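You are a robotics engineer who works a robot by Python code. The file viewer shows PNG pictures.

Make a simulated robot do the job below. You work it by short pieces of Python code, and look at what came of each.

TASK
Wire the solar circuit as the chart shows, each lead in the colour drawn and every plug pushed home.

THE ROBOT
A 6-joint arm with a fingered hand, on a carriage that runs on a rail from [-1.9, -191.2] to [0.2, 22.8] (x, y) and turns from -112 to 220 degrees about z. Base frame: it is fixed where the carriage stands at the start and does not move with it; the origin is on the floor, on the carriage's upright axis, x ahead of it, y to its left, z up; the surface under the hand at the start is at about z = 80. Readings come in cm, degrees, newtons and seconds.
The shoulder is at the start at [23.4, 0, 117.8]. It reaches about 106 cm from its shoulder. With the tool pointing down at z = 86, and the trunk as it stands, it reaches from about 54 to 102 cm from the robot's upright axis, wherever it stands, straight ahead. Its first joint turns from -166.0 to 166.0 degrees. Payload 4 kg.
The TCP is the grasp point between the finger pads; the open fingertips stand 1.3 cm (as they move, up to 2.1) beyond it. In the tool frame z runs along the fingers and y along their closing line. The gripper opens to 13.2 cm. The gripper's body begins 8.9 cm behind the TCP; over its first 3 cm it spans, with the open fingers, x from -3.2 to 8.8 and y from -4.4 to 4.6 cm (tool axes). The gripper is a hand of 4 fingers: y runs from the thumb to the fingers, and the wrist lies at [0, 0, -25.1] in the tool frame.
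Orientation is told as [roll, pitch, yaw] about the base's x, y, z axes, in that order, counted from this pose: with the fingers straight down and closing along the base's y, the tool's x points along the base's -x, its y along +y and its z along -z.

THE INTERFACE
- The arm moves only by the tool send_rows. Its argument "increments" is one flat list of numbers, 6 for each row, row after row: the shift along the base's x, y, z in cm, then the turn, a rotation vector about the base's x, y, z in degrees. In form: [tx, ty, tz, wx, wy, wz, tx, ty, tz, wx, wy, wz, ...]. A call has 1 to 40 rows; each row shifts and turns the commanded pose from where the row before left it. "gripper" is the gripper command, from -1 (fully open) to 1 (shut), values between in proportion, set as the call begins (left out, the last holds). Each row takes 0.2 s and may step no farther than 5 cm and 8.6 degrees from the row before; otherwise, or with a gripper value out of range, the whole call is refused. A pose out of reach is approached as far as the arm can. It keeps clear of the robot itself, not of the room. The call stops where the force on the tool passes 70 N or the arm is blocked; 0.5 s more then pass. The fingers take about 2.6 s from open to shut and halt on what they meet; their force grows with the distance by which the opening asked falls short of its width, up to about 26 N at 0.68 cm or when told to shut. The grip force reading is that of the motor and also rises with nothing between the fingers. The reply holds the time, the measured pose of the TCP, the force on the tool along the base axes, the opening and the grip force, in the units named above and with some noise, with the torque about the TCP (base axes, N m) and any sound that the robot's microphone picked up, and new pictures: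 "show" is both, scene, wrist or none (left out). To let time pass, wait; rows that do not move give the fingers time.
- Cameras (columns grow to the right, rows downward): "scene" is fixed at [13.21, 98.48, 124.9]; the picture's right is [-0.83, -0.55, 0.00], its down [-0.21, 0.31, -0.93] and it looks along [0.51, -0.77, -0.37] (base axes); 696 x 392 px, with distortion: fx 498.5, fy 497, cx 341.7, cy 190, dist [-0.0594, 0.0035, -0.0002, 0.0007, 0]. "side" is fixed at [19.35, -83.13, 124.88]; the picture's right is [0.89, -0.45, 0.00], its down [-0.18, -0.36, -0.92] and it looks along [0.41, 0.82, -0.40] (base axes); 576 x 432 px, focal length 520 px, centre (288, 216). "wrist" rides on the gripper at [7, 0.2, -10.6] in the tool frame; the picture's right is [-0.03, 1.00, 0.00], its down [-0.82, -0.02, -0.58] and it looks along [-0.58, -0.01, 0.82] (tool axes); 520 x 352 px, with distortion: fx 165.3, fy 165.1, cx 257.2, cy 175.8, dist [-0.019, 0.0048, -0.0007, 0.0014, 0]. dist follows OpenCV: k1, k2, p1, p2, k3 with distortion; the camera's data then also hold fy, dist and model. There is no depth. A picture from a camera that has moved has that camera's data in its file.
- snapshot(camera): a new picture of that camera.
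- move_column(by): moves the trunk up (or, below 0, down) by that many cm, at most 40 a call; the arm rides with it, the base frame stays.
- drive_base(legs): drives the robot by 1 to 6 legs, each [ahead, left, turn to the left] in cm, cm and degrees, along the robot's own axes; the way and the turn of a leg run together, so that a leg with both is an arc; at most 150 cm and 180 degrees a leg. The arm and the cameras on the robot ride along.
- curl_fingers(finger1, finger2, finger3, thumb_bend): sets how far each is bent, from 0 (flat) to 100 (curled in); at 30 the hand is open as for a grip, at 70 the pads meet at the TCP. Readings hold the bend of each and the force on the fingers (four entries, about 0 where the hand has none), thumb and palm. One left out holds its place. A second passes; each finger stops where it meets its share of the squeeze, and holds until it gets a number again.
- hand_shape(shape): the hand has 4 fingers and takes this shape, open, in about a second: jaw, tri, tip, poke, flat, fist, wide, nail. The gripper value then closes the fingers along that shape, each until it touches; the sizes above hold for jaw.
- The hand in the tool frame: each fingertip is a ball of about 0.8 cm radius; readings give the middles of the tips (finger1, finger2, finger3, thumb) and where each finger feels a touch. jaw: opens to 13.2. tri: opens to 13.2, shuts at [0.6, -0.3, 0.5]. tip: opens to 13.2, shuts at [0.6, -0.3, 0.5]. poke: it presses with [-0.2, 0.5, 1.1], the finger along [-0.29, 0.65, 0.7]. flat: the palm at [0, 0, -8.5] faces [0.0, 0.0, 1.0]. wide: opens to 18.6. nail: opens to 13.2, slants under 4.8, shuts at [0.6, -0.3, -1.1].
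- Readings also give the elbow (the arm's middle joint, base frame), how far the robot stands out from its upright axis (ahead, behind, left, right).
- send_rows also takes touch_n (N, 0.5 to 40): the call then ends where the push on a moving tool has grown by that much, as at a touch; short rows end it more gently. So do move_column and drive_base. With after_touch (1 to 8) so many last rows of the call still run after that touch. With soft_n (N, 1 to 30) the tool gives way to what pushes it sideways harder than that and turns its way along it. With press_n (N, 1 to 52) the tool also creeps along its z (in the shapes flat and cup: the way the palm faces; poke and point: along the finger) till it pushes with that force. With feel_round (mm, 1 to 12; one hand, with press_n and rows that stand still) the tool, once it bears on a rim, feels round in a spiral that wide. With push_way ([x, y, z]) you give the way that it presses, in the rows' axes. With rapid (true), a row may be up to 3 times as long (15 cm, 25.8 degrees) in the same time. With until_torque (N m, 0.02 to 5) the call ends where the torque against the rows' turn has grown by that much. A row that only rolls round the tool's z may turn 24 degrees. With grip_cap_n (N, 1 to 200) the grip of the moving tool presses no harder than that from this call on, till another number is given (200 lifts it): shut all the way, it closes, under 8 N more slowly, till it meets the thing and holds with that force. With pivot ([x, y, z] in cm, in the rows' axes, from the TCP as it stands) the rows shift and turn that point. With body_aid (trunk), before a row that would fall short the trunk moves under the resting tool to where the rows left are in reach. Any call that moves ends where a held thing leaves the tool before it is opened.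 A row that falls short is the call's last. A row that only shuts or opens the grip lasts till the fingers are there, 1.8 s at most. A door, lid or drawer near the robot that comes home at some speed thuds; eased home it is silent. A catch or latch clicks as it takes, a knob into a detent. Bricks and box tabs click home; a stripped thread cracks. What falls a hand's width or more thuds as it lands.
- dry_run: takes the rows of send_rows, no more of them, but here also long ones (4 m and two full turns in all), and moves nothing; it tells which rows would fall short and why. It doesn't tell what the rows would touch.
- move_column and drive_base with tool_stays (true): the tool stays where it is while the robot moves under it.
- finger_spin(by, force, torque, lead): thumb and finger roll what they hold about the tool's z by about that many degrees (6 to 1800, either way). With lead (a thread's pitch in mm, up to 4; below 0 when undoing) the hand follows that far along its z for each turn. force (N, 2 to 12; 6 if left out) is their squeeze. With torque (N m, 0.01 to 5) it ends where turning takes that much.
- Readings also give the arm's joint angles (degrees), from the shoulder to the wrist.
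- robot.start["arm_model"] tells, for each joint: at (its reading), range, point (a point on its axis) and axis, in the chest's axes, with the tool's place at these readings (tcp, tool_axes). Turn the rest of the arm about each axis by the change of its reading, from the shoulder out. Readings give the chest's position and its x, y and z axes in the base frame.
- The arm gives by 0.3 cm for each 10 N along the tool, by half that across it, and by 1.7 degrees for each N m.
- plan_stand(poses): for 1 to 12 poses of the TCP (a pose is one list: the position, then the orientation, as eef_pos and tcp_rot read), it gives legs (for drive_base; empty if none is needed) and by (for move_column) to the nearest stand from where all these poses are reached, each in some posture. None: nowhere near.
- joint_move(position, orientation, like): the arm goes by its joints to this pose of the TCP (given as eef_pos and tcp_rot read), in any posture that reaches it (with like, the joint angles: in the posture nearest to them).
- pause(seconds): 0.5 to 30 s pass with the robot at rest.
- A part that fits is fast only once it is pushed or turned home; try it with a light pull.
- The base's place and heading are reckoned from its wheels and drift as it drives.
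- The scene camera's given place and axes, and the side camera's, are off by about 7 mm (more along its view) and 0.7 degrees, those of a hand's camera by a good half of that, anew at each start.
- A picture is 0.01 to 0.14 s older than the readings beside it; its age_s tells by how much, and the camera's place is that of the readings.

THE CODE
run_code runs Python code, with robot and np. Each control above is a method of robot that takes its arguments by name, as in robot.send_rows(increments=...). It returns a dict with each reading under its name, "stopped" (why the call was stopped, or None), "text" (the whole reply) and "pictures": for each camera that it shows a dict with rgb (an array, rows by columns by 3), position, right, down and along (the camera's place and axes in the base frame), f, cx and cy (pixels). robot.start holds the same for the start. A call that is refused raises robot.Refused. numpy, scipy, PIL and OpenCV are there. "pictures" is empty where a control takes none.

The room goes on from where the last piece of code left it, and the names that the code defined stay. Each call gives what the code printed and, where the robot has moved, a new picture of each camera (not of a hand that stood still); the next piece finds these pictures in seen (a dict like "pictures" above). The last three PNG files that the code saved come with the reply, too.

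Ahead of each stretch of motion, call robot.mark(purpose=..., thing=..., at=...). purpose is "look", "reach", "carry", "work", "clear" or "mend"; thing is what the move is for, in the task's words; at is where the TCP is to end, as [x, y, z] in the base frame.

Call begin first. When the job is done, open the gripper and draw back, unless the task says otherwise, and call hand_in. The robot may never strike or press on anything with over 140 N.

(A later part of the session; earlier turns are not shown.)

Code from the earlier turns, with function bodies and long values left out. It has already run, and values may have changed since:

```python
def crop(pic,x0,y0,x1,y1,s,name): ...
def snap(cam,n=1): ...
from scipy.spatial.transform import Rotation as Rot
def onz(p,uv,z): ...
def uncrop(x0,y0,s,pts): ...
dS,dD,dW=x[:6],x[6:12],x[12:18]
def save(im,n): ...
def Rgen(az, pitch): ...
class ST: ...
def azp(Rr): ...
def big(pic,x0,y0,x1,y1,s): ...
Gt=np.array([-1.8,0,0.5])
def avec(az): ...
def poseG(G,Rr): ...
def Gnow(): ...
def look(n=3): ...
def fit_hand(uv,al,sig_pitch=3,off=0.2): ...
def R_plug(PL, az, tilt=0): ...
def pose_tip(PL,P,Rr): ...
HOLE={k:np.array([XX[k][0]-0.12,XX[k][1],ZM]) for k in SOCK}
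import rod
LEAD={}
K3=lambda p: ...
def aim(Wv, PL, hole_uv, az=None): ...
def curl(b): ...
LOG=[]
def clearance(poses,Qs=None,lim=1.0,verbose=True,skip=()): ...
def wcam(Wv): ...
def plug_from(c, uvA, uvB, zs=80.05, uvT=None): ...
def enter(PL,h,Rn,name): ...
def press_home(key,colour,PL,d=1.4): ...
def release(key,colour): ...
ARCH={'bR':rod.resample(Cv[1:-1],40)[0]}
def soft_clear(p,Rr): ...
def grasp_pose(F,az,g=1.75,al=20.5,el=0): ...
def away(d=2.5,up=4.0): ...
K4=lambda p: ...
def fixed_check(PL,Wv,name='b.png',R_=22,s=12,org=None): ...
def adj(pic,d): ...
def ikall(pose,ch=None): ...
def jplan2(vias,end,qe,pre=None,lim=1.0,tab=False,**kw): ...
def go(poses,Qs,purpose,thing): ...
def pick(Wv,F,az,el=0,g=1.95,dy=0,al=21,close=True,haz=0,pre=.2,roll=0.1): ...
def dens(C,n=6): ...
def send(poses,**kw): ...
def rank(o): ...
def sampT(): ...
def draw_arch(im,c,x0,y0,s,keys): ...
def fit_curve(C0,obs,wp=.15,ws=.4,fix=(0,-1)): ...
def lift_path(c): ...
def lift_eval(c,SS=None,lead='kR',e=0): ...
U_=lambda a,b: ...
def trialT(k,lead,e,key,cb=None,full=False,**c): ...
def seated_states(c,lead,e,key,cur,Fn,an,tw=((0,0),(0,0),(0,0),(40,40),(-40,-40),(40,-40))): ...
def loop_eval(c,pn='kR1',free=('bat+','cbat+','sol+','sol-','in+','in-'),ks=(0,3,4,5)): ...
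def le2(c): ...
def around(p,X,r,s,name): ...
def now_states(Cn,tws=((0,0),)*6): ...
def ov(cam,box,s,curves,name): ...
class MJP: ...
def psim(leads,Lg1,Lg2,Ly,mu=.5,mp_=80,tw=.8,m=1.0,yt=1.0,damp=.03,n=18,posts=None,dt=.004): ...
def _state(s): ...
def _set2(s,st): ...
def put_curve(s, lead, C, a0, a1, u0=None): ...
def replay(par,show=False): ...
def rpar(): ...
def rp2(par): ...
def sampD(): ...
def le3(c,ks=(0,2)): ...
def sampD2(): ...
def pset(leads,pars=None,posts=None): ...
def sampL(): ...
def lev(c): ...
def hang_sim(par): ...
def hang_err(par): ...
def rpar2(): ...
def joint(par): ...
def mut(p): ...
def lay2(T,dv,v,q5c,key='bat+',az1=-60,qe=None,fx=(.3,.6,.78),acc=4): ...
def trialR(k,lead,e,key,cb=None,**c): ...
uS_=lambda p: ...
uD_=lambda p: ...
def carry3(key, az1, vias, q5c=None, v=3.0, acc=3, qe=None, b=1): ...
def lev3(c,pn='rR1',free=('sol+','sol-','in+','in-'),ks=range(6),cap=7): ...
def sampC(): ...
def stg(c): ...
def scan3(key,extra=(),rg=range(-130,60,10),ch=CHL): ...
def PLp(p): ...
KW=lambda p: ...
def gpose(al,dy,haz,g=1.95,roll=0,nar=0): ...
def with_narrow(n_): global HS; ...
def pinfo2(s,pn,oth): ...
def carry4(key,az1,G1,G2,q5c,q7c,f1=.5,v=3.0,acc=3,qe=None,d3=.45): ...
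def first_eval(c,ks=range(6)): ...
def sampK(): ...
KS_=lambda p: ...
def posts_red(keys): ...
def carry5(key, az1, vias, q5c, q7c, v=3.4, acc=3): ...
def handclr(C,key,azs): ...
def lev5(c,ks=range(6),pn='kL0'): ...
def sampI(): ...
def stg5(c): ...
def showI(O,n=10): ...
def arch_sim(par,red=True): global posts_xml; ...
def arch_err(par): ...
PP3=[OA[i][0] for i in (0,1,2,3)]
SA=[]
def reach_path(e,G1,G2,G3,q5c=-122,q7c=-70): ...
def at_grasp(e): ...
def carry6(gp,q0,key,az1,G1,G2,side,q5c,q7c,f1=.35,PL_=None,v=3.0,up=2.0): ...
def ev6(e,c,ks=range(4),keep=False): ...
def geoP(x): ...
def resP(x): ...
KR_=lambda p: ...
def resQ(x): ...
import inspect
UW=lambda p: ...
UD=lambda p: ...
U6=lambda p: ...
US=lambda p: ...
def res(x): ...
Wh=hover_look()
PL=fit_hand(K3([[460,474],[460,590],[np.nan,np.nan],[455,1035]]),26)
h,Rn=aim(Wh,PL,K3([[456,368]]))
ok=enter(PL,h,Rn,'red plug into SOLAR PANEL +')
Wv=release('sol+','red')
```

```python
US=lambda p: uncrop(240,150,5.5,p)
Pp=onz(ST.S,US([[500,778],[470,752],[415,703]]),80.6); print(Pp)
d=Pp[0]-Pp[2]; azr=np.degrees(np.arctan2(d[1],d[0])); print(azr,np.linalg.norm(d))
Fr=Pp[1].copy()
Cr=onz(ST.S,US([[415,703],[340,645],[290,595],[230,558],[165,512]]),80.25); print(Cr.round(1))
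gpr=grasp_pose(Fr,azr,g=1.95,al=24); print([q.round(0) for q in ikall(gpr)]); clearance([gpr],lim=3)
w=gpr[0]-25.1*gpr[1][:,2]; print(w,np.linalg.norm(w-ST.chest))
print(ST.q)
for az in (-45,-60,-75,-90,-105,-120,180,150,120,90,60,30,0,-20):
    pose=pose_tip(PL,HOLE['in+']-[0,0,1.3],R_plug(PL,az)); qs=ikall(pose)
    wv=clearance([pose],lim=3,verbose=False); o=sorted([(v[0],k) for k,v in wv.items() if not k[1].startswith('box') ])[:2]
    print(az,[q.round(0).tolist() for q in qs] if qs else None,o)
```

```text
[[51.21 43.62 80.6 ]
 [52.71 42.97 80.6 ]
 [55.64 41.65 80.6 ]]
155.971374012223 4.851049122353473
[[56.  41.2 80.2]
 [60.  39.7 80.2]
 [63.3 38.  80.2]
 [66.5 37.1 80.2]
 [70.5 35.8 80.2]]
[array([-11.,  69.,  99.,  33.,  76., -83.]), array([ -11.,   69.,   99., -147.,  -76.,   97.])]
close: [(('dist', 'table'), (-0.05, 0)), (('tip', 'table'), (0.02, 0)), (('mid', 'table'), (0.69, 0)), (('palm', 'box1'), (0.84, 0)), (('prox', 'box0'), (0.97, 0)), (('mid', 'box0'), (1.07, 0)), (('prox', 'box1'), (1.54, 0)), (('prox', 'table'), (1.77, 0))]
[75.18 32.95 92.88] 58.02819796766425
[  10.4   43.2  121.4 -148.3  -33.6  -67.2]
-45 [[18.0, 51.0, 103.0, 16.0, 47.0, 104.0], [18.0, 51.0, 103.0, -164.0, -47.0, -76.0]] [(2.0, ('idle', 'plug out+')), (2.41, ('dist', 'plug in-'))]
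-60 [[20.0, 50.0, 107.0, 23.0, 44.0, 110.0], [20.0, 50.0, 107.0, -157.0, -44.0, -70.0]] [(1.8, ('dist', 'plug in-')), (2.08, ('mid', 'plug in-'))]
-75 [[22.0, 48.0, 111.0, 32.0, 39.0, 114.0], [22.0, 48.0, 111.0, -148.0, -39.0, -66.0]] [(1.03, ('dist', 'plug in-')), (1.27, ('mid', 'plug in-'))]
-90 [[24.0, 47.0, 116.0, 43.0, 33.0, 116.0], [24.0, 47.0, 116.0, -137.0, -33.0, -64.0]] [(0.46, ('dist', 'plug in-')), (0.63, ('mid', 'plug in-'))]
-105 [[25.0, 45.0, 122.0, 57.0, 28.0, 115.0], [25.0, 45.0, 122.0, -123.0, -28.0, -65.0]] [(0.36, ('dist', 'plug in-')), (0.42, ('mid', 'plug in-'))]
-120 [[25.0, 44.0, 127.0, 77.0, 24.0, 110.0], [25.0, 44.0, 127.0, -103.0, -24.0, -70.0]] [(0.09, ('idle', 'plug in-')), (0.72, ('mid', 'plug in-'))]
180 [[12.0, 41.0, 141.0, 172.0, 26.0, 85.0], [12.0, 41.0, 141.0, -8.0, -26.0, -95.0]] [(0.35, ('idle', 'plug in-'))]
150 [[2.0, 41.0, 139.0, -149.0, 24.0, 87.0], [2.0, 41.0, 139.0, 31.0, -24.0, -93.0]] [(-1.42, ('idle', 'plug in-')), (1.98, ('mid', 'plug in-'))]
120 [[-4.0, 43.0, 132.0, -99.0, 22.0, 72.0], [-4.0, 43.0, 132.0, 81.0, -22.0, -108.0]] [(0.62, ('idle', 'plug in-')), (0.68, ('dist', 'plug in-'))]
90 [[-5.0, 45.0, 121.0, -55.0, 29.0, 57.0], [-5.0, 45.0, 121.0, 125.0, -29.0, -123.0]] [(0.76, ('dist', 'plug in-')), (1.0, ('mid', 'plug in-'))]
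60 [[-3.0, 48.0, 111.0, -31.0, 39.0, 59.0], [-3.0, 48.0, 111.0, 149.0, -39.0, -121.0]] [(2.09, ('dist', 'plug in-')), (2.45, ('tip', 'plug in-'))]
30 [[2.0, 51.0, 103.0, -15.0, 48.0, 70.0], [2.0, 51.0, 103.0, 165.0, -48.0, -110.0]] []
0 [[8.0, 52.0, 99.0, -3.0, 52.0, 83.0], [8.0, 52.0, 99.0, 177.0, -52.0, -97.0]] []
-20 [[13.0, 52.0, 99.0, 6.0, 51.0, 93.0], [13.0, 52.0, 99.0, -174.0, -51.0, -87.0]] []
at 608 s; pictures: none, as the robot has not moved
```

```python
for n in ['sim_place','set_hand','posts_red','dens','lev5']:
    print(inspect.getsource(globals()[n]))
s0=SA[0][0]; print(len(SA),s0.names,s0.n)
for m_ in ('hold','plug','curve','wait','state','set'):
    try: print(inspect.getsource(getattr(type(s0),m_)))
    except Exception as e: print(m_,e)
print(rod.resample(LEAD['rL'][0],18)[1], len(PP3))
crop(Wv,150,120,350,290,6,'a.png')
```

```text
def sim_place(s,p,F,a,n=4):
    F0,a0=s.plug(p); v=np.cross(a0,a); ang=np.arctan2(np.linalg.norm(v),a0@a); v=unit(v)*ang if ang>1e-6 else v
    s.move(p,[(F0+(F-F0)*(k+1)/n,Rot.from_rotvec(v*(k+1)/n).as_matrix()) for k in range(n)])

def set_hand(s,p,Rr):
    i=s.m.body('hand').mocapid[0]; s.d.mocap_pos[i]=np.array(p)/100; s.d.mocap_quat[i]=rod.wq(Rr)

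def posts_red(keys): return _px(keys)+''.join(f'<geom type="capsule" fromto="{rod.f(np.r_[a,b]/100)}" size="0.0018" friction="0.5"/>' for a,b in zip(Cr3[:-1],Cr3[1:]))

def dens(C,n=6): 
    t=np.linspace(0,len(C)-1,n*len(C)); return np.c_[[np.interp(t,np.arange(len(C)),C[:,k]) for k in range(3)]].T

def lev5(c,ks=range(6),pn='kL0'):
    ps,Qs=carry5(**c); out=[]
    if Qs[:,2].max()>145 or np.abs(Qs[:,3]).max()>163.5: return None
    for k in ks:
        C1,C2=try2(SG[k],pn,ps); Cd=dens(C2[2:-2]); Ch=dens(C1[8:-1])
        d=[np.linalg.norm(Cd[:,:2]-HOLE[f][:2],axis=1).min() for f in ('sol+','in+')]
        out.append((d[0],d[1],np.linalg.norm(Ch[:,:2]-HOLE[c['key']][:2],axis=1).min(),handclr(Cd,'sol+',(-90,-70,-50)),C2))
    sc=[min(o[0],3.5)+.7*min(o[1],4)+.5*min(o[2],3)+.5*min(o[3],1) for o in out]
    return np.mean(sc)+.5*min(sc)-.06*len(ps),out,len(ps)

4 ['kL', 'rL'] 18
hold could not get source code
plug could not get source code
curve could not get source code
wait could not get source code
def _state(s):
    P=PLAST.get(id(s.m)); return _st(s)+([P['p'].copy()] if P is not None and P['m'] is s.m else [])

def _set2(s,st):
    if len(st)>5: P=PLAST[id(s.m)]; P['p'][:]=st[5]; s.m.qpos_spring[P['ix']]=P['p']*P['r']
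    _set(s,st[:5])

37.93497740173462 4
at 608 s; pictures: a.png
```

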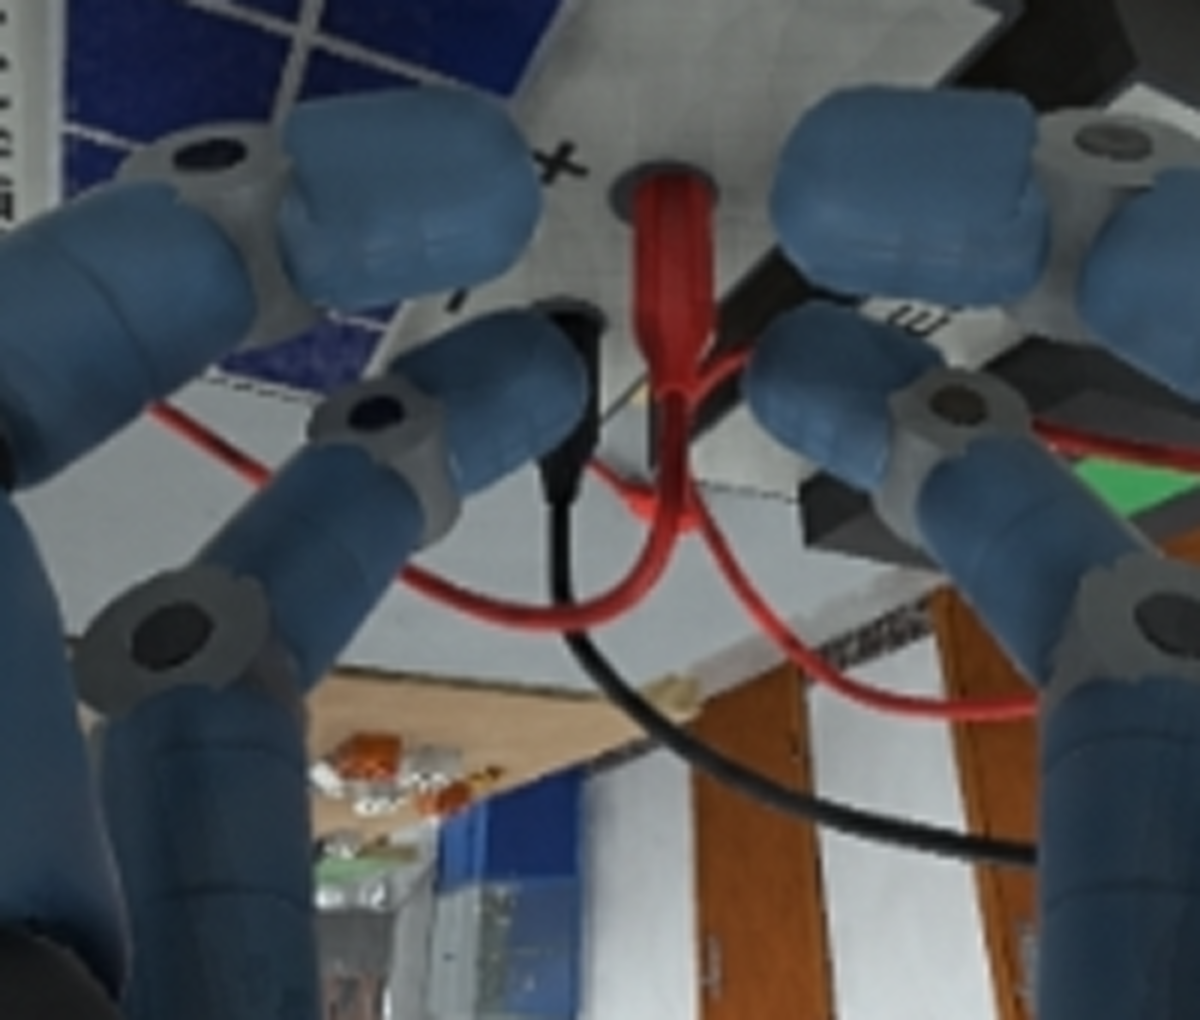

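```python
wc=wcam(Wv); UW=lambda p: uncrop(150,120,6,p)
C0=np.array([[63.4,24.45,87.6],[63.5,24.9,89],[64.6,26.4,89.2],[66.6,28.6,87.6],[68.6,30.9,85.8],[70,33.2,84.3],[69.8,35.6,82.6],[68,37.5,81.2],[65.5,38,80.4],[63.3,38,80.25],[60,39.7,80.25],[55.7,41.6,80.55]])
pS=US([[524,245],[515,205],[490,203],[430,243],[350,295],[270,345],[200,375],[160,415],[140,470],[165,512],[230,558],[290,595],[340,645],[400,692]])
pW=UW([[675,420],[668,520],[630,595],[560,620],[480,607],[410,578],[260,478],[160,412]])
Crl=fit_curve(C0,[(ST.S,pS),(wc,pW)],wp=.25,ws=.3); print(Crl.round(1),np.linalg.norm(np.diff(Crl,axis=0),axis=1).sum())
# black arch now
UD=lambda p: uncrop(140,100,6,p)
Ck0=np.array([[63.4,28.2,87.6],[63,28,89.5],[61,26.5,91.3],[58.5,24.5,92],[56,22.5,92.3],[53.8,21,93],[52.8,20,95],[53.8,19.5,97],[56,19,97],[58.5,18,95],[61,16.5,92.5],[63,15,90],[63.47,14.4,87.6]])
pD=UD([[752,470],[735,410],[690,360],[620,305],[540,250],[470,205],[415,190],[375,215],[365,255],[390,292],[430,300],[490,292],[540,290],[575,305]])
crop(ST.S,300,120,420,220,9,'a.png')
```

```text
[[63.4 24.4 87.6]
 [63.2 24.7 90. ]
 [64.  27.8 89.7]
 [64.3 30.1 88.8]
 [67.6 31.9 86.4]
 [70.9 33.8 84.1]
 [71.5 36.2 82.5]
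 [69.3 37.3 81.4]
 [66.3 37.8 80.8]
 [63.2 38.5 80.8]
 [59.9 40.  80.6]
 [55.7 41.6 80.6]] 37.07963210695629
at 608 s; pictures: a.png
```

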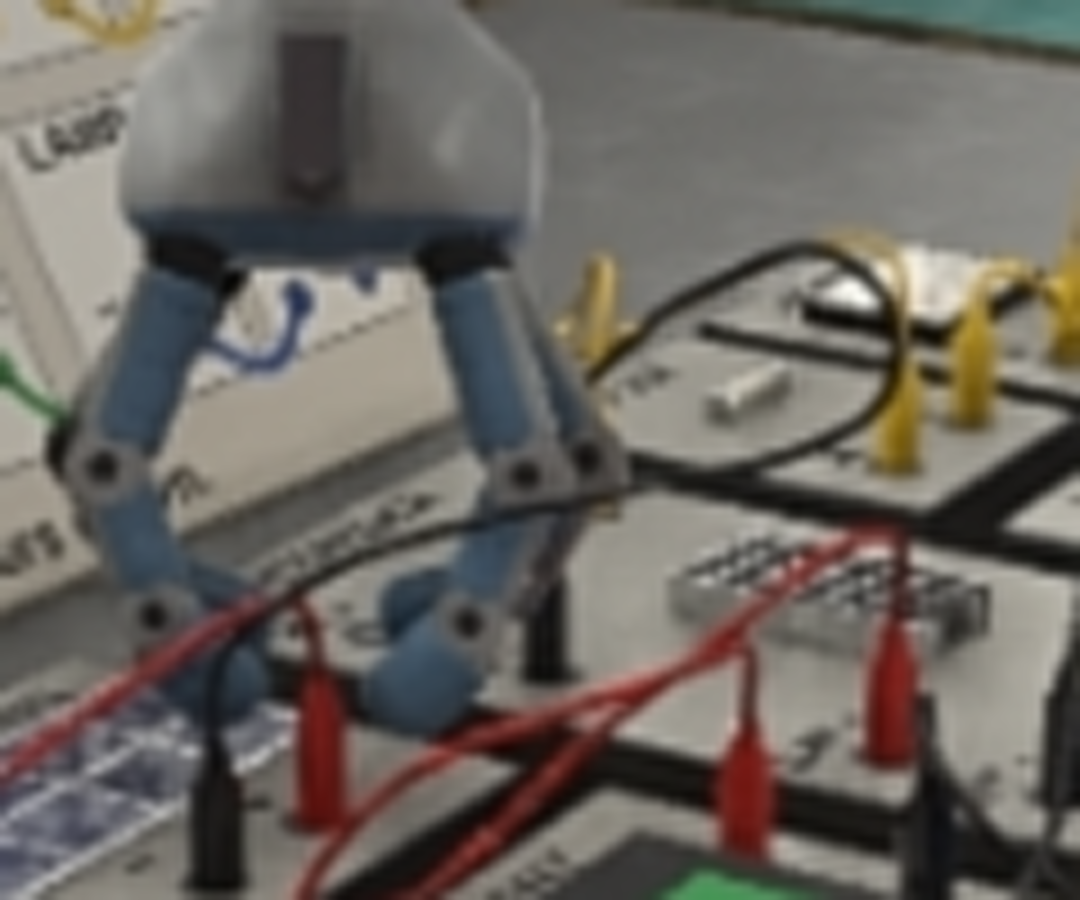

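```python
US9=lambda p: uncrop(300,120,9,p)
pS=US9([[215,720],[235,640],[300,585],[400,540],[500,515],[620,490],[740,470],[840,435],[890,375],[885,305],[840,255],[790,250],[700,295],[620,350]])
Ck=fit_curve(Ck0,[(ST.S,pS),(ST.D,pD)],wp=.15,ws=.3); print(Ck.round(1))
print({k:v.shape for k,v in ARCH.items()})
ARCH['now']=dens(Ck,3); ARCH['r']=dens(Crl[:7],3)
for al,hz in ((24,0),(26,0),(28,0),(26,5),(26,8)):
    g_=grasp_pose(Fr,azr,g=1.95,al=al); g_=poseG(g_[0]+g_[1]@Gt,Rgen(azr+hz,al)); print(al,hz,end=' '); wv=clearance([g_],lim=3,verbose=False); print([(k,v[0]) for k,v in wv.items() if k[1]!='table'],round(soft_clear(*g_),1))
g_=grasp_pose(Fr,azr,g=1.95,al=26); hp=poseG(g_[0]+g_[1]@Gt+[0,0,3],Rgen(azr+3,26)); qe=ikall(hp)[1]; print(qe)
poses,Qs=jplan2([([69,25,93.5],(-148,-38,-50)),([68,34.5,94],(-148,-52,15)),([59.5,42,88.5],(-147,-69,75))],hp,qe,pre=away(2.0,3.5),up=2.0,v=3.3,w=8.2,acc=3,tab=True,lim=2.5)
```

```text
[[63.4 28.2 87.6]
 [62.8 27.6 90.1]
 [61.3 27.1 91.4]
 [58.9 26.1 92.6]
 [56.3 23.3 93. ]
 [54.5 20.7 93.2]
 [51.3 20.7 95. ]
 [52.  20.7 98.1]
 [55.2 19.5 97.5]
 [58.2 17.4 95. ]
 [61.1 15.7 92.7]
 [62.7 14.9 90.5]
 [63.5 14.4 87.6]]
{'bR': (44, 3), 'g': (21, 3), 'y': (18, 3), 'y2': (15, 3), 'y3': (12, 3), 'b2': (27, 3), 'k': (39, 3), 'r': (39, 3), 'a': (36, 3)}
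24 0 [(('dist', 'box0'), 2.42), (('mid', 'box0'), 1.07), (('prox', 'box0'), 0.97), (('palm', 'box0'), 2.53), (('pod', 'box0'), 1.91), (('prox', 'box1'), 1.54), (('palm', 'box1'), 0.84), (('pod', 'box1'), 2.76), (('flange', 'box1'), 2.41), (('mid', 'box2'), 2.41), (('prox', 'box2'), 1.89), (('idle', 'box2'), 2.48), (('palm', 'box2'), 2.75)] 1.8
26 0 [(('dist', 'box0'), 2.43), (('mid', 'box0'), 1.21), (('prox', 'box0'), 1.11), (('palm', 'box0'), 2.87), (('pod', 'box0'), 2.25), (('prox', 'box1'), 1.67), (('palm', 'box1'), 1.06), (('pod', 'box1'), 2.8), (('flange', 'box1'), 2.86), (('mid', 'box2'), 2.44), (('prox', 'box2'), 1.91), (('idle', 'box2'), 2.6), (('palm', 'box2'), 2.76)] 2.3
28 0 [(('dist', 'box0'), 2.45), (('mid', 'box0'), 1.35), (('prox', 'box0'), 1.25), (('pod', 'box0'), 2.6), (('prox', 'box1'), 1.84), (('palm', 'box1'), 1.31), (('pod', 'box1'), 2.89), (('mid', 'box2'), 2.47), (('prox', 'box2'), 1.95), (('idle', 'box2'), 2.71), (('palm', 'box2'), 2.79)] 2.7
26 5 [(('dist', 'box0'), 2.44), (('mid', 'box0'), 1.33), (('prox', 'box0'), 1.23), (('palm', 'box0'), 2.91), (('pod', 'box0'), 2.9), (('prox', 'box1'), 2.21), (('palm', 'box1'), 1.66), (('mid', 'box2'), 2.66), (('prox', 'box2'), 2.41), (('idle', 'box2'), 2.64)] 3.2
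26 8 [(('dist', 'box0'), 2.46), (('mid', 'box0'), 1.43), (('prox', 'box0'), 1.33), (('palm', 'box0'), 2.98), (('prox', 'box1'), 2.56), (('palm', 'box1'), 2.05), (('mid', 'box2'), 2.8), (('prox', 'box2'), 2.63), (('idle', 'box2'), 2.69)] 3.8
[ -12.82   64.45  101.72 -148.89  -75.69   97.9 ]
rows 23 margin [151.  54.  25.  13.  39.  74.] q6 nearest 0: 33.6 end [ -13.   64.  102. -149.  -76.   98.]
close: [(('tip', 'plug sol+'), (0.77, 0)), (('dist', 'plug sol+'), (1.1, 0))]
soft [0, 0, 0, 1, 1, 2, 3, 2, 3, 2, 1, 1, 2, 3, 2, 3, 4, 5, 5, 5, 4, 4, 5]
0 [63.8  23.96 88.44] [-62. 112.] roll -0 [  11.   42.  121. -149.  -35.  -67.]
1 [64.69 23.34 90.3 ] [-64. 112.] roll -0 [  11.   40.  120. -151.  -37.  -64.]
2 [66.98 24.04 92.29] [-71. 111.] roll 0 [  10.   38.  119. -150.  -38.  -56.]
3 [68.4  25.39 93.21] [-79. 111.] roll 2 [   9.   37.  118. -149.  -39.  -47.]
4 [68.75 26.75 93.54] [-86. 112.] roll 6 [   8.   37.  117. -148.  -41.  -38.]
5 [68.71 28.07 93.66] [-92. 112.] roll 11 [   7.   38.  116. -148.  -42.  -29.]
6 [68.58 29.39 93.74] [-99. 112.] roll 15 [   5.   38.  116. -148.  -44.  -20.]
7 [68.45 30.71 93.81] [-106.  110.] roll 20 [   4.   39.  115. -148.  -46.  -11.]
8 [68.3  32.04 93.86] [-113.  107.] roll 24 [   3.   39.  114. -148.  -48.   -2.]
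9 [68.05 33.35 93.83] [-121.  103.] roll 28 [   1.   40.  113. -148.  -50.    7.]
10 [67.53 34.56 93.59] [-129.   98.] roll 32 [   0.   41.  113. -148.  -52.   16.]
11 [66.7  35.64 93.08] [-138.   90.] roll 35 [  -1.   42.  112. -148.  -55.   24.]
12 [65.69 36.64 92.43] [-147.   81.] roll 37 [  -2.   44.  112. -148.  -57.   32.]
13 [64.61 37.61 91.73] [-157.   70.] roll 37 [  -3.   45.  111. -148.  -59.   39.]
14 [63.52 38.58 91.02] [-166.   61.] roll 36 [  -5.   47.  110. -147.  -61.   47.]
15 [62.42 39.54 90.3 ] [-175.   52.] roll 34 [  -6.   49.  109. -147.  -63.   55.]
16 [61.29 40.48 89.58] [178.  46.] roll 30 [  -7.   51.  108. -147.  -66.   63.]
17 [60.09 41.28 88.82] [171.  41.] roll 26 [  -9.   53.  107. -147.  -68.   70.]
18 [58.78 41.83 88.02] [167.  36.] roll 20 [ -10.   55.  106. -147.  -70.   78.]
19 [57.37 42.11 87.17] [163.  33.] roll 14 [ -11.   57.  105. -148.  -72.   85.]
20 [55.92 42.2  86.11] [161.  29.] roll 7 [ -12.   60.  104. -148.  -74.   92.]
21 [54.94 42.19 84.83] [159.  27.] roll 2 [ -13.   63.  103. -149.  -75.   96.]
22 [54.49 42.17 83.82] [159.  26.] roll 0 [ -13.   64.  102. -149.  -76.   98.]
at 608 s; pictures: none, as the robot has not moved
```

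```python
gp_prev=(ST.cp.copy(),ST.cR.copy())
r=go(poses,Qs,'reach','free end of the red lead')
Wv=look(); crop(Wv,225,135,305,225,12,'a.png'); print(Gnow(),azp(ST.R))
ST.D=adj(snap('side',4),dD); ST.S=adj(snap('scene',4),dS)
crop(ST.S,220,100,440,310,5,'b.png'); crop(ST.D,140,80,320,220,6,'c.png')
```

```text
dry: every row is in reach
fingertips at the last pose, as now bent (base frame): [[55.2, 43.7, 87.8], [55.2, 43.7, 83.7], [53.9, 40.4, 83.7], [53.7, 40.2, 87.7]]
t 613.5 stop None pos [54.21, 42.23, 85.58] rot [-0.1, 64.3, -21.2] F [-0.1, 0.4, 0.3] w 2.28 g 0.1 ff [0.0, 0.0, 0.0, 0.0, 0.1, 0.0] q [-12.4, 64.7, 0.0, 101.5, -148.8, -75.9, 97.9]
   err [ 0.03 -0.06 -0.08] [ 0.07  0.3  -0.08]
[54.52 42.11 83.74] (np.float64(158.89010771933872), np.float64(25.699959486844257))
at 614 s; pictures: scene, wrist, side, a.png, b.png, c.png
```

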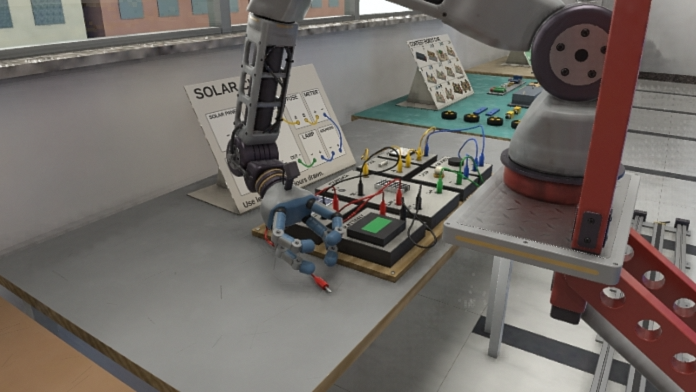

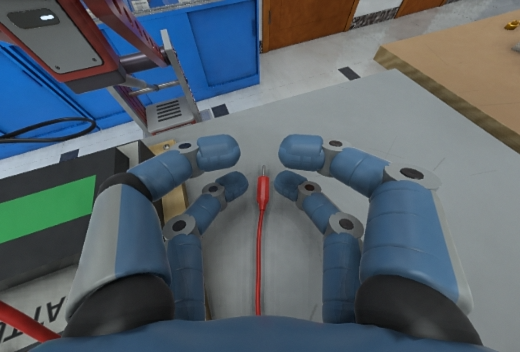

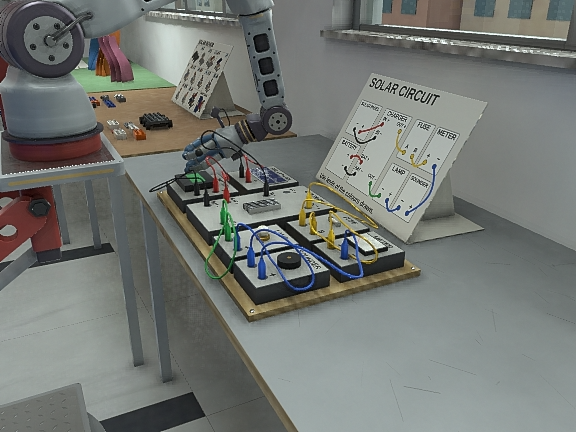

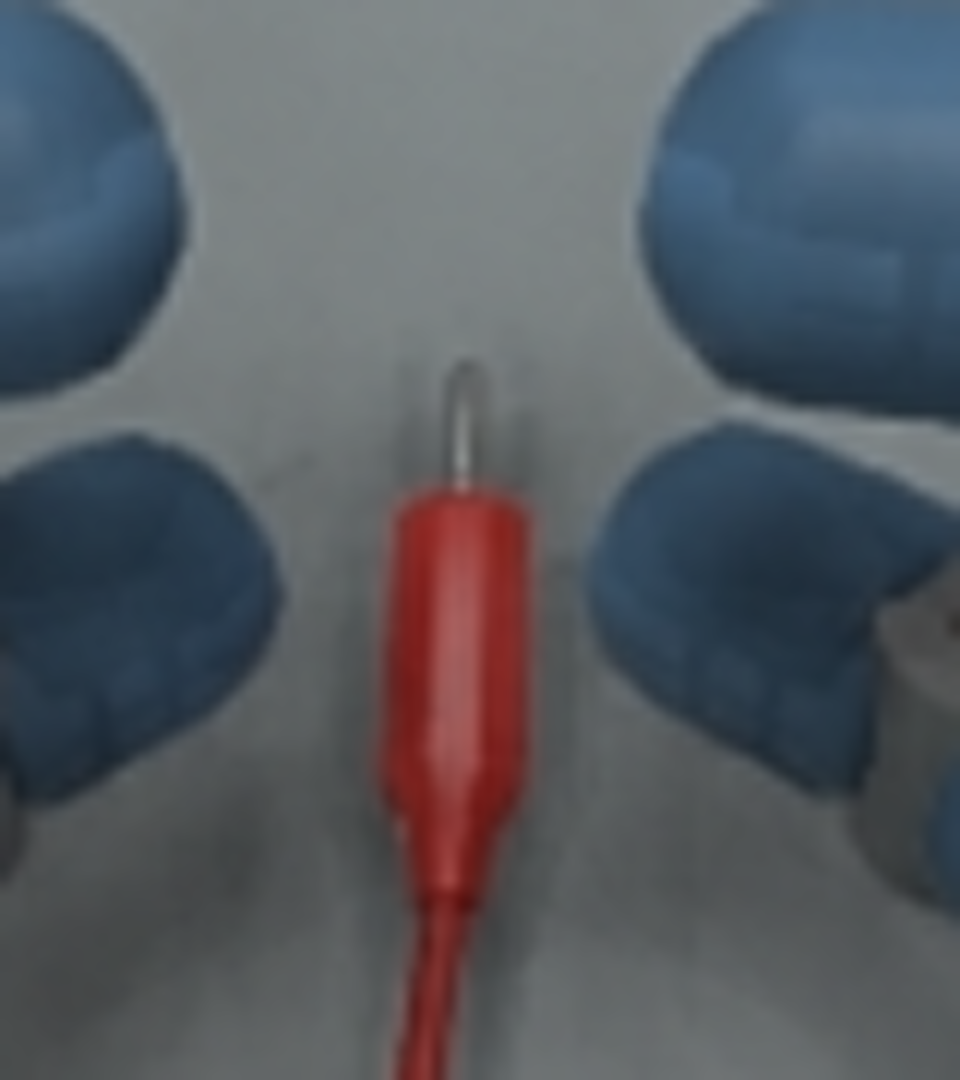

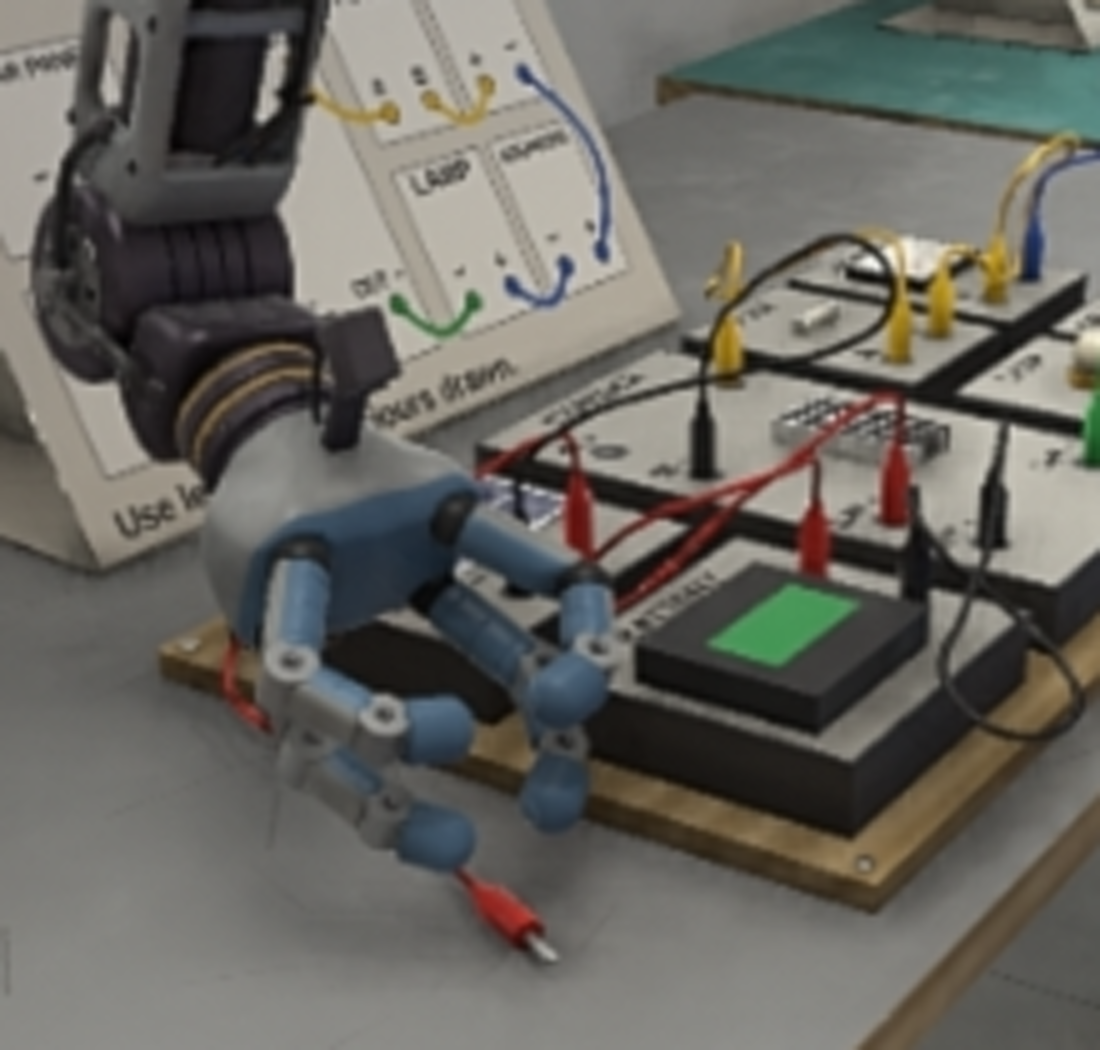

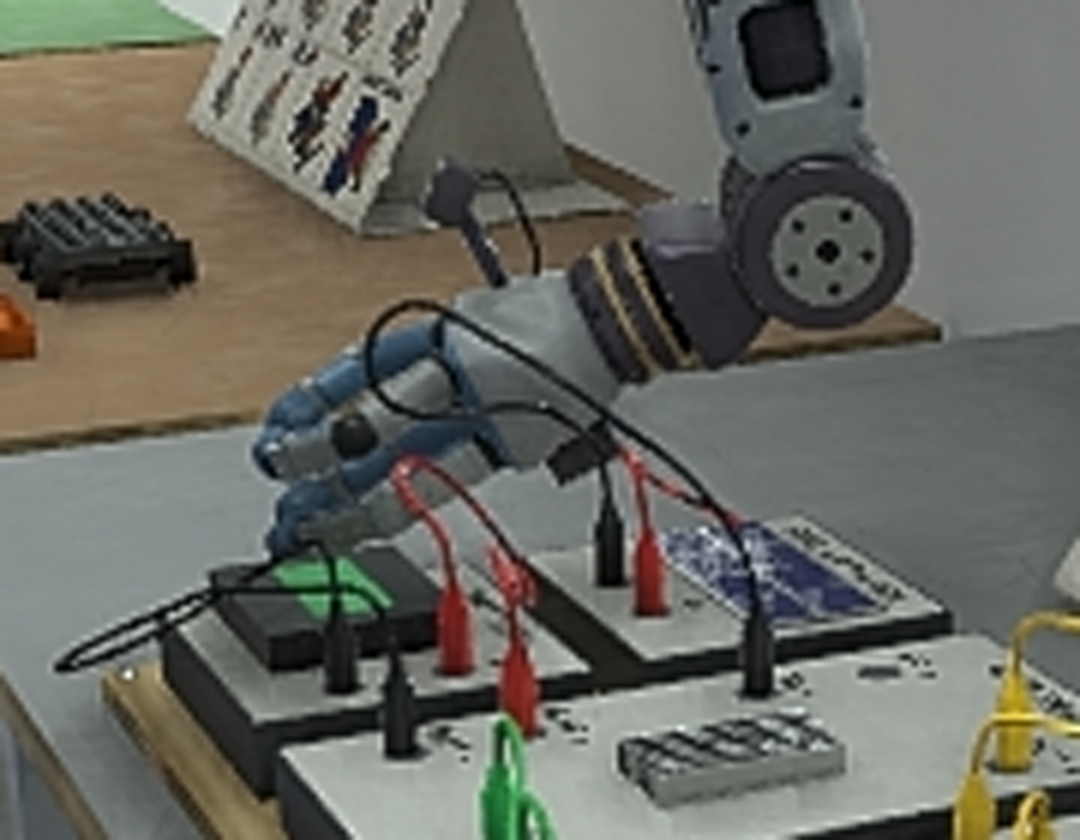

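```python
Fq,azq=plug_from(wcam(Wv),K4([[462,490]]),K4([[447,910]]),zs=80.05,uvT=K4([[467,360]]))
g_=grasp_pose(Fq,azq,g=1.95,al=25); g_=poseG(g_[0]+g_[1]@Gt,Rgen(azq+2,25)); wv=clearance([g_],lim=2,verbose=False); print([(k,v[0]) for k,v in wv.items() if k[1]!='table'])
if min([v[0] for k,v in wv.items() if k[1]!='table']+[2])>0.8 and abs(azq-157)<4:
    robot.mark(purpose='reach',thing='free end of the red lead',at=[float(v) for v in g_[0]])
    Wg=pick(Wv,Fq,azq,al=25,dy=0,haz=2,roll=-0.35,close=False,pre=0.12)
    print(LOG[-1]['finger forces'],LOG[-1]['fingertips'])
```

```text
pin 1.61 F [52.53 43.19 80.6 ] az 155.7 len 3.48
[(('mid', 'box0'), 1.3), (('prox', 'box0'), 1.2), (('prox', 'box1'), 1.99), (('palm', 'box1'), 1.34)]
close: [(('dist', 'table'), (0.05, 0)), (('tip', 'table'), (0.11, 0))]
t 617.2 stop None pos [54.07, 42.28, 82.73] rot [0.8, 64.7, -21.4] F [0.7, -1.7, 5.5] w 2.29 g 3.1 ff [0.0, 0.4, 5.7, 0.0, 0.1, 0.0] q [-12.0, 68.4, 0.0, 99.7, -147.8, -74.6, 96.6]
   err [ 0.11 -0.2   0.58] [ 0.03 -0.07  0.07]
G [54.37 42.17 80.89] mean [-0.61, 0.31, 5.63] [None, None, [-2.34, -1.71, 1.5], None]
NOT CLOSED
[0.0, 0.4, 5.7, 0.0, 0.1, 0.0] [[1.79, 1.7, -1.34], [-1.85, 1.88, 0.48], [-1.81, -1.76, 0.48], [1.87, -2.0, -1.12]]
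at 617 s; pictures: scene, wrist, side, a.png
```

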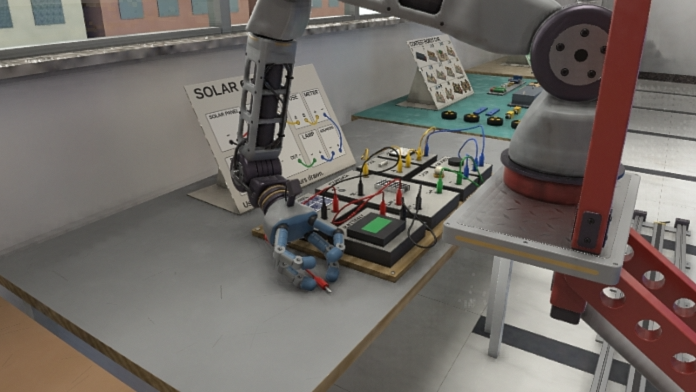

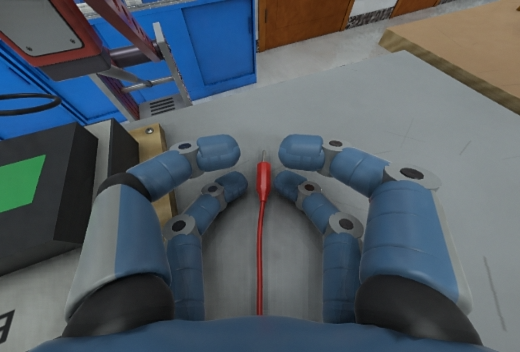

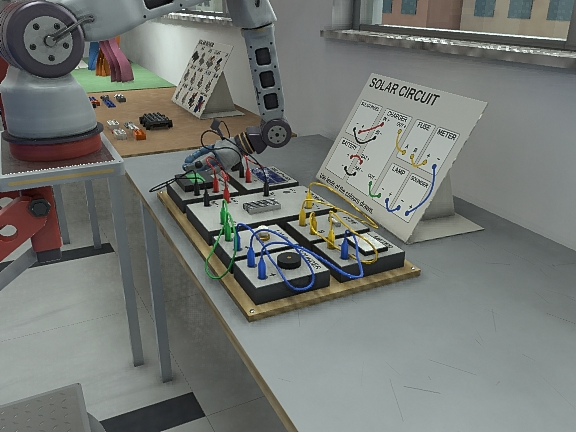

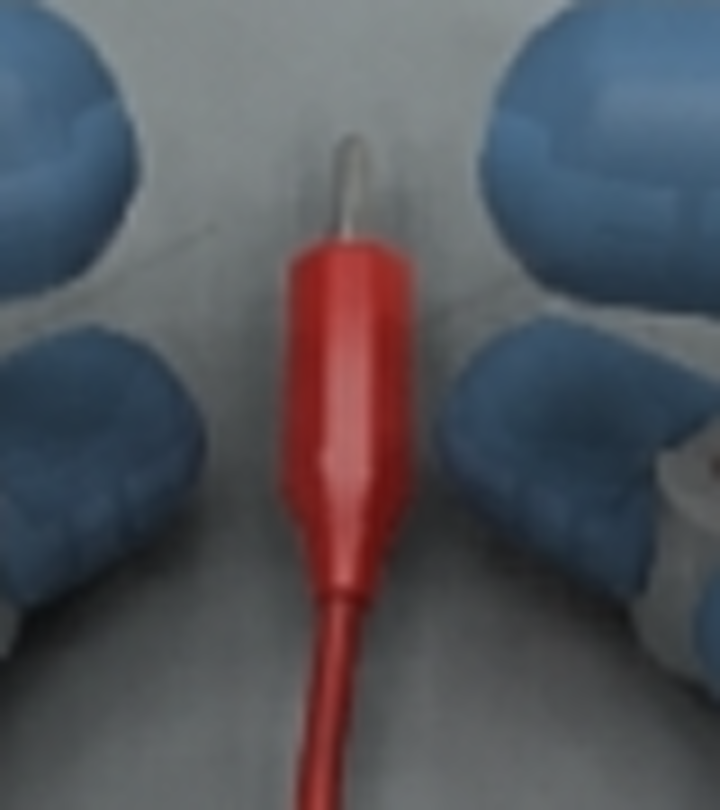

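```python
G_=ST.cp+ST.cR@Gt; azh=azp(ST.cR)[0]; R1=Rot.from_rotvec(np.radians(0.95)*avec(azh)).as_matrix()@ST.cR; yv=ST.cR[:,1]
ps=[poseG(G_+[0,0,.22]+.05*yv,ST.cR),poseG(G_+[0,0,.25]+.17*yv,R1),poseG(G_+[0,0,.12]+.19*yv,R1)]+[poseG(G_+[0,0,0.0]+.19*yv,R1)]*4
r=send(ps); print(r.get('mean force'),r.get('touch'),r['fingertips'])
Wg=look(2); save(big(Wg,225,135,305,225,9),'a.png')
```

```text
t 619.2 stop None pos [54.11, 42.5, 82.65] rot [-1.5, 64.8, -23.7] F [-2.1, -1.6, 7.6] w 2.28 g 4.0 ff [0.1, 7.5, 0.1, 0.0, 0.0, 0.0] q [-12.3, 68.5, 0.0, 99.4, -147.7, -74.8, 97.8]
   err [-0.03  0.02  0.02] [ 0.04  0.04 -0.15]
[-0.18, -0.86, 8.56] [None, [-2.32, 1.6, 1.39], None, None] [[1.79, 1.7, -1.34], [-1.74, 1.72, 0.47], [-1.81, -1.76, 0.48], [1.87, -2.0, -1.12]]
at 619 s; pictures: scene, wrist, side, a.png
```

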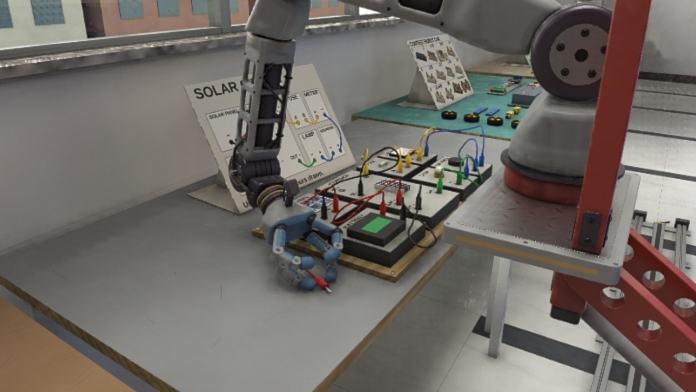

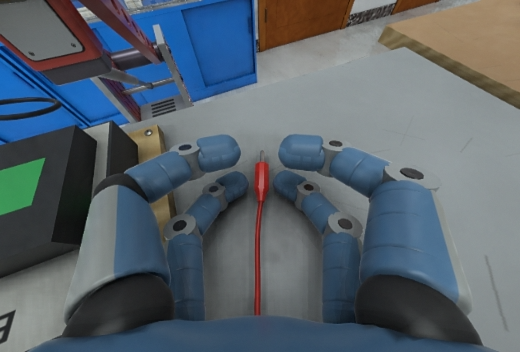

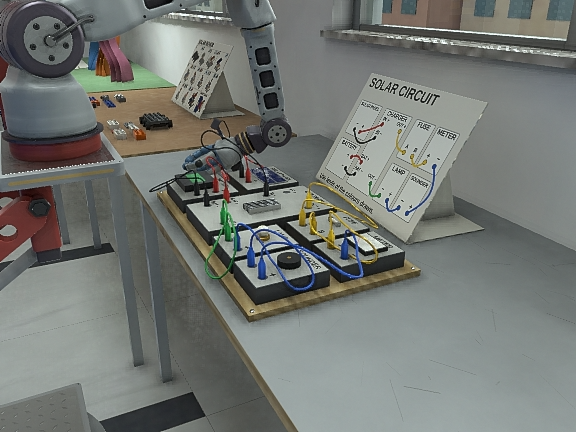

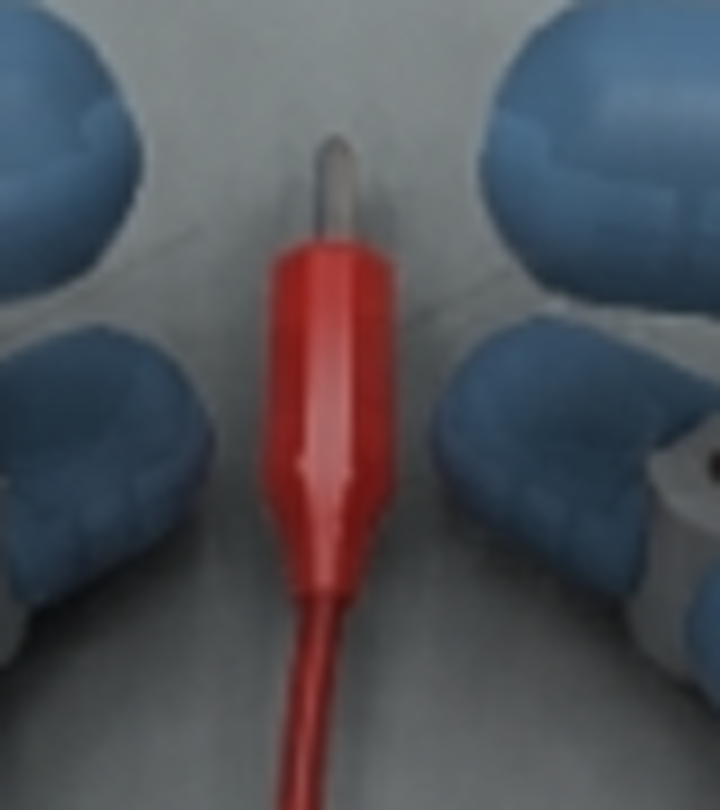

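```python
G_=ST.cp+ST.cR@Gt; R1=Rot.from_rotvec(np.radians(-0.52)*avec(azh)).as_matrix()@ST.cR
r=send([poseG(G_+[0,0,.05]+0.02*yv,R1)]*4); print(r.get('mean force'),r.get('touch'),r['fingertips'])
ff=r['finger forces']; Wg=look(2); ims=[big(Wg,225,135,305,225,9)]
if min(ff[1:3])>0.9 and max(ff[1:3])<5.5:
    curl(75); Wg2=look(2); ims.append(big(Wg2,225,135,305,225,9))
save(np.hstack(ims),'a.png')
```

```text
t 620.5 stop None pos [54.16, 42.58, 82.56] rot [0.3, 64.9, -22.1] F [-0.6, 1.0, 4.9] w 2.3 g 2.2 ff [0.0, 0.2, 4.8, 0.0, 0.0, 0.0] q [-12.3, 68.6, 0.0, 99.4, -147.4, -74.9, 97.0]
   err [ 0.02  0.1  -0.12] [ 0.3   0.03 -0.18]
[0.98, 0.42, 6.65] [None, None, [-2.36, -1.52, 1.41], None] [[1.79, 1.7, -1.34], [-1.85, 2.02, 0.43], [-1.86, -1.64, 0.45], [1.87, -2.0, -1.12]]
at 621 s; pictures: scene, wrist, side, a.png
```

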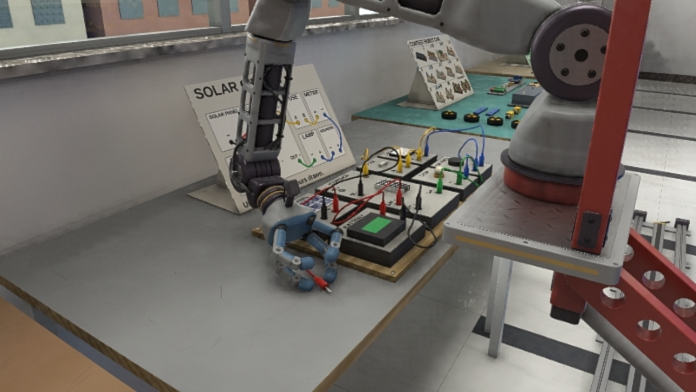

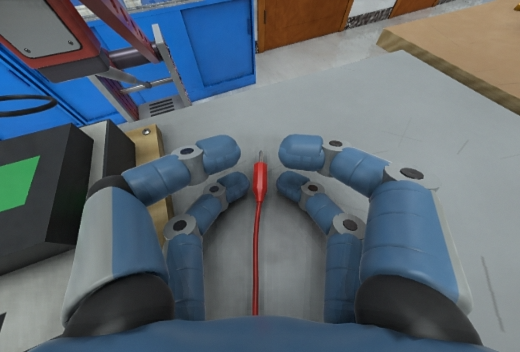

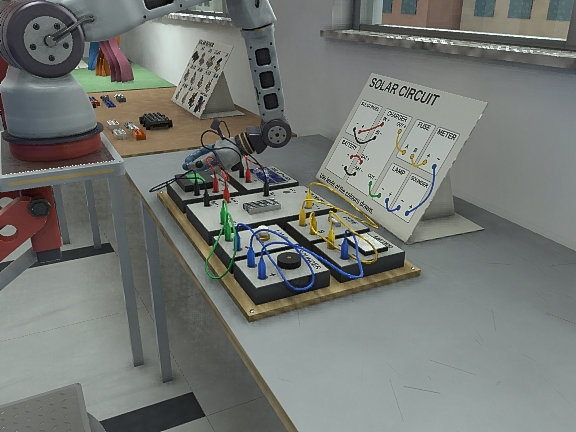

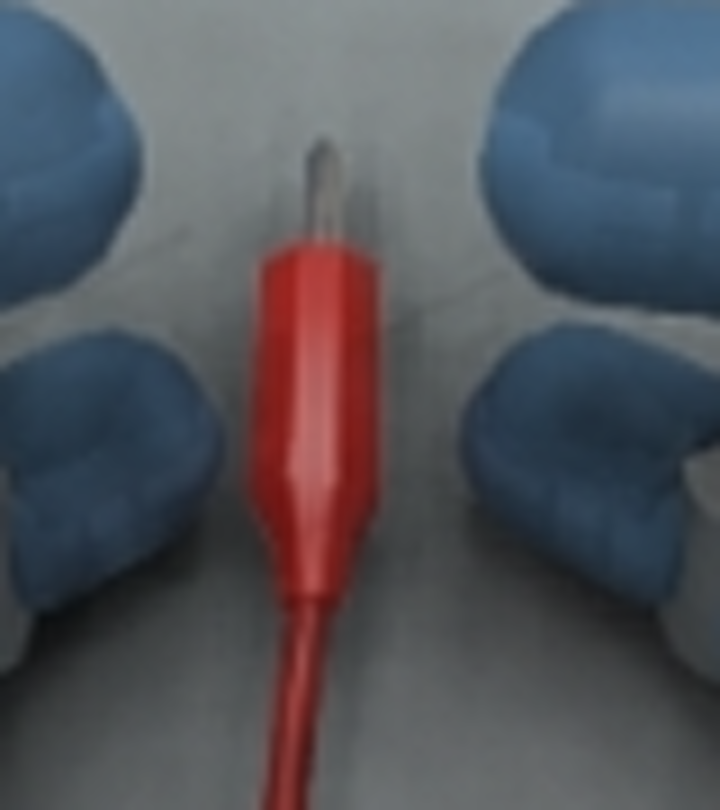

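```python
curl(69); Wg2=look(2); save(np.hstack([big(Wg,225,135,305,225,9),big(Wg2,225,135,305,225,9)]),'a.png')
```

```text
curl 69 bend [70.0, 69.0, 67.0, 46.0] ff [0.1, 5.1, 12.5, 0.1, 0.0, 0.0] F [-0.05, -1.82, 8.06] [[1.79, 1.7, -1.34], [-1.88, 0.96, 0.48], [-1.83, -1.31, 0.62], [1.87, -2.0, -1.12]] [None, [-1.94, 0.48, 0.59], [-2.19, -0.9, 1.13], None] None
at 622 s; pictures: scene, wrist, side, a.png
```

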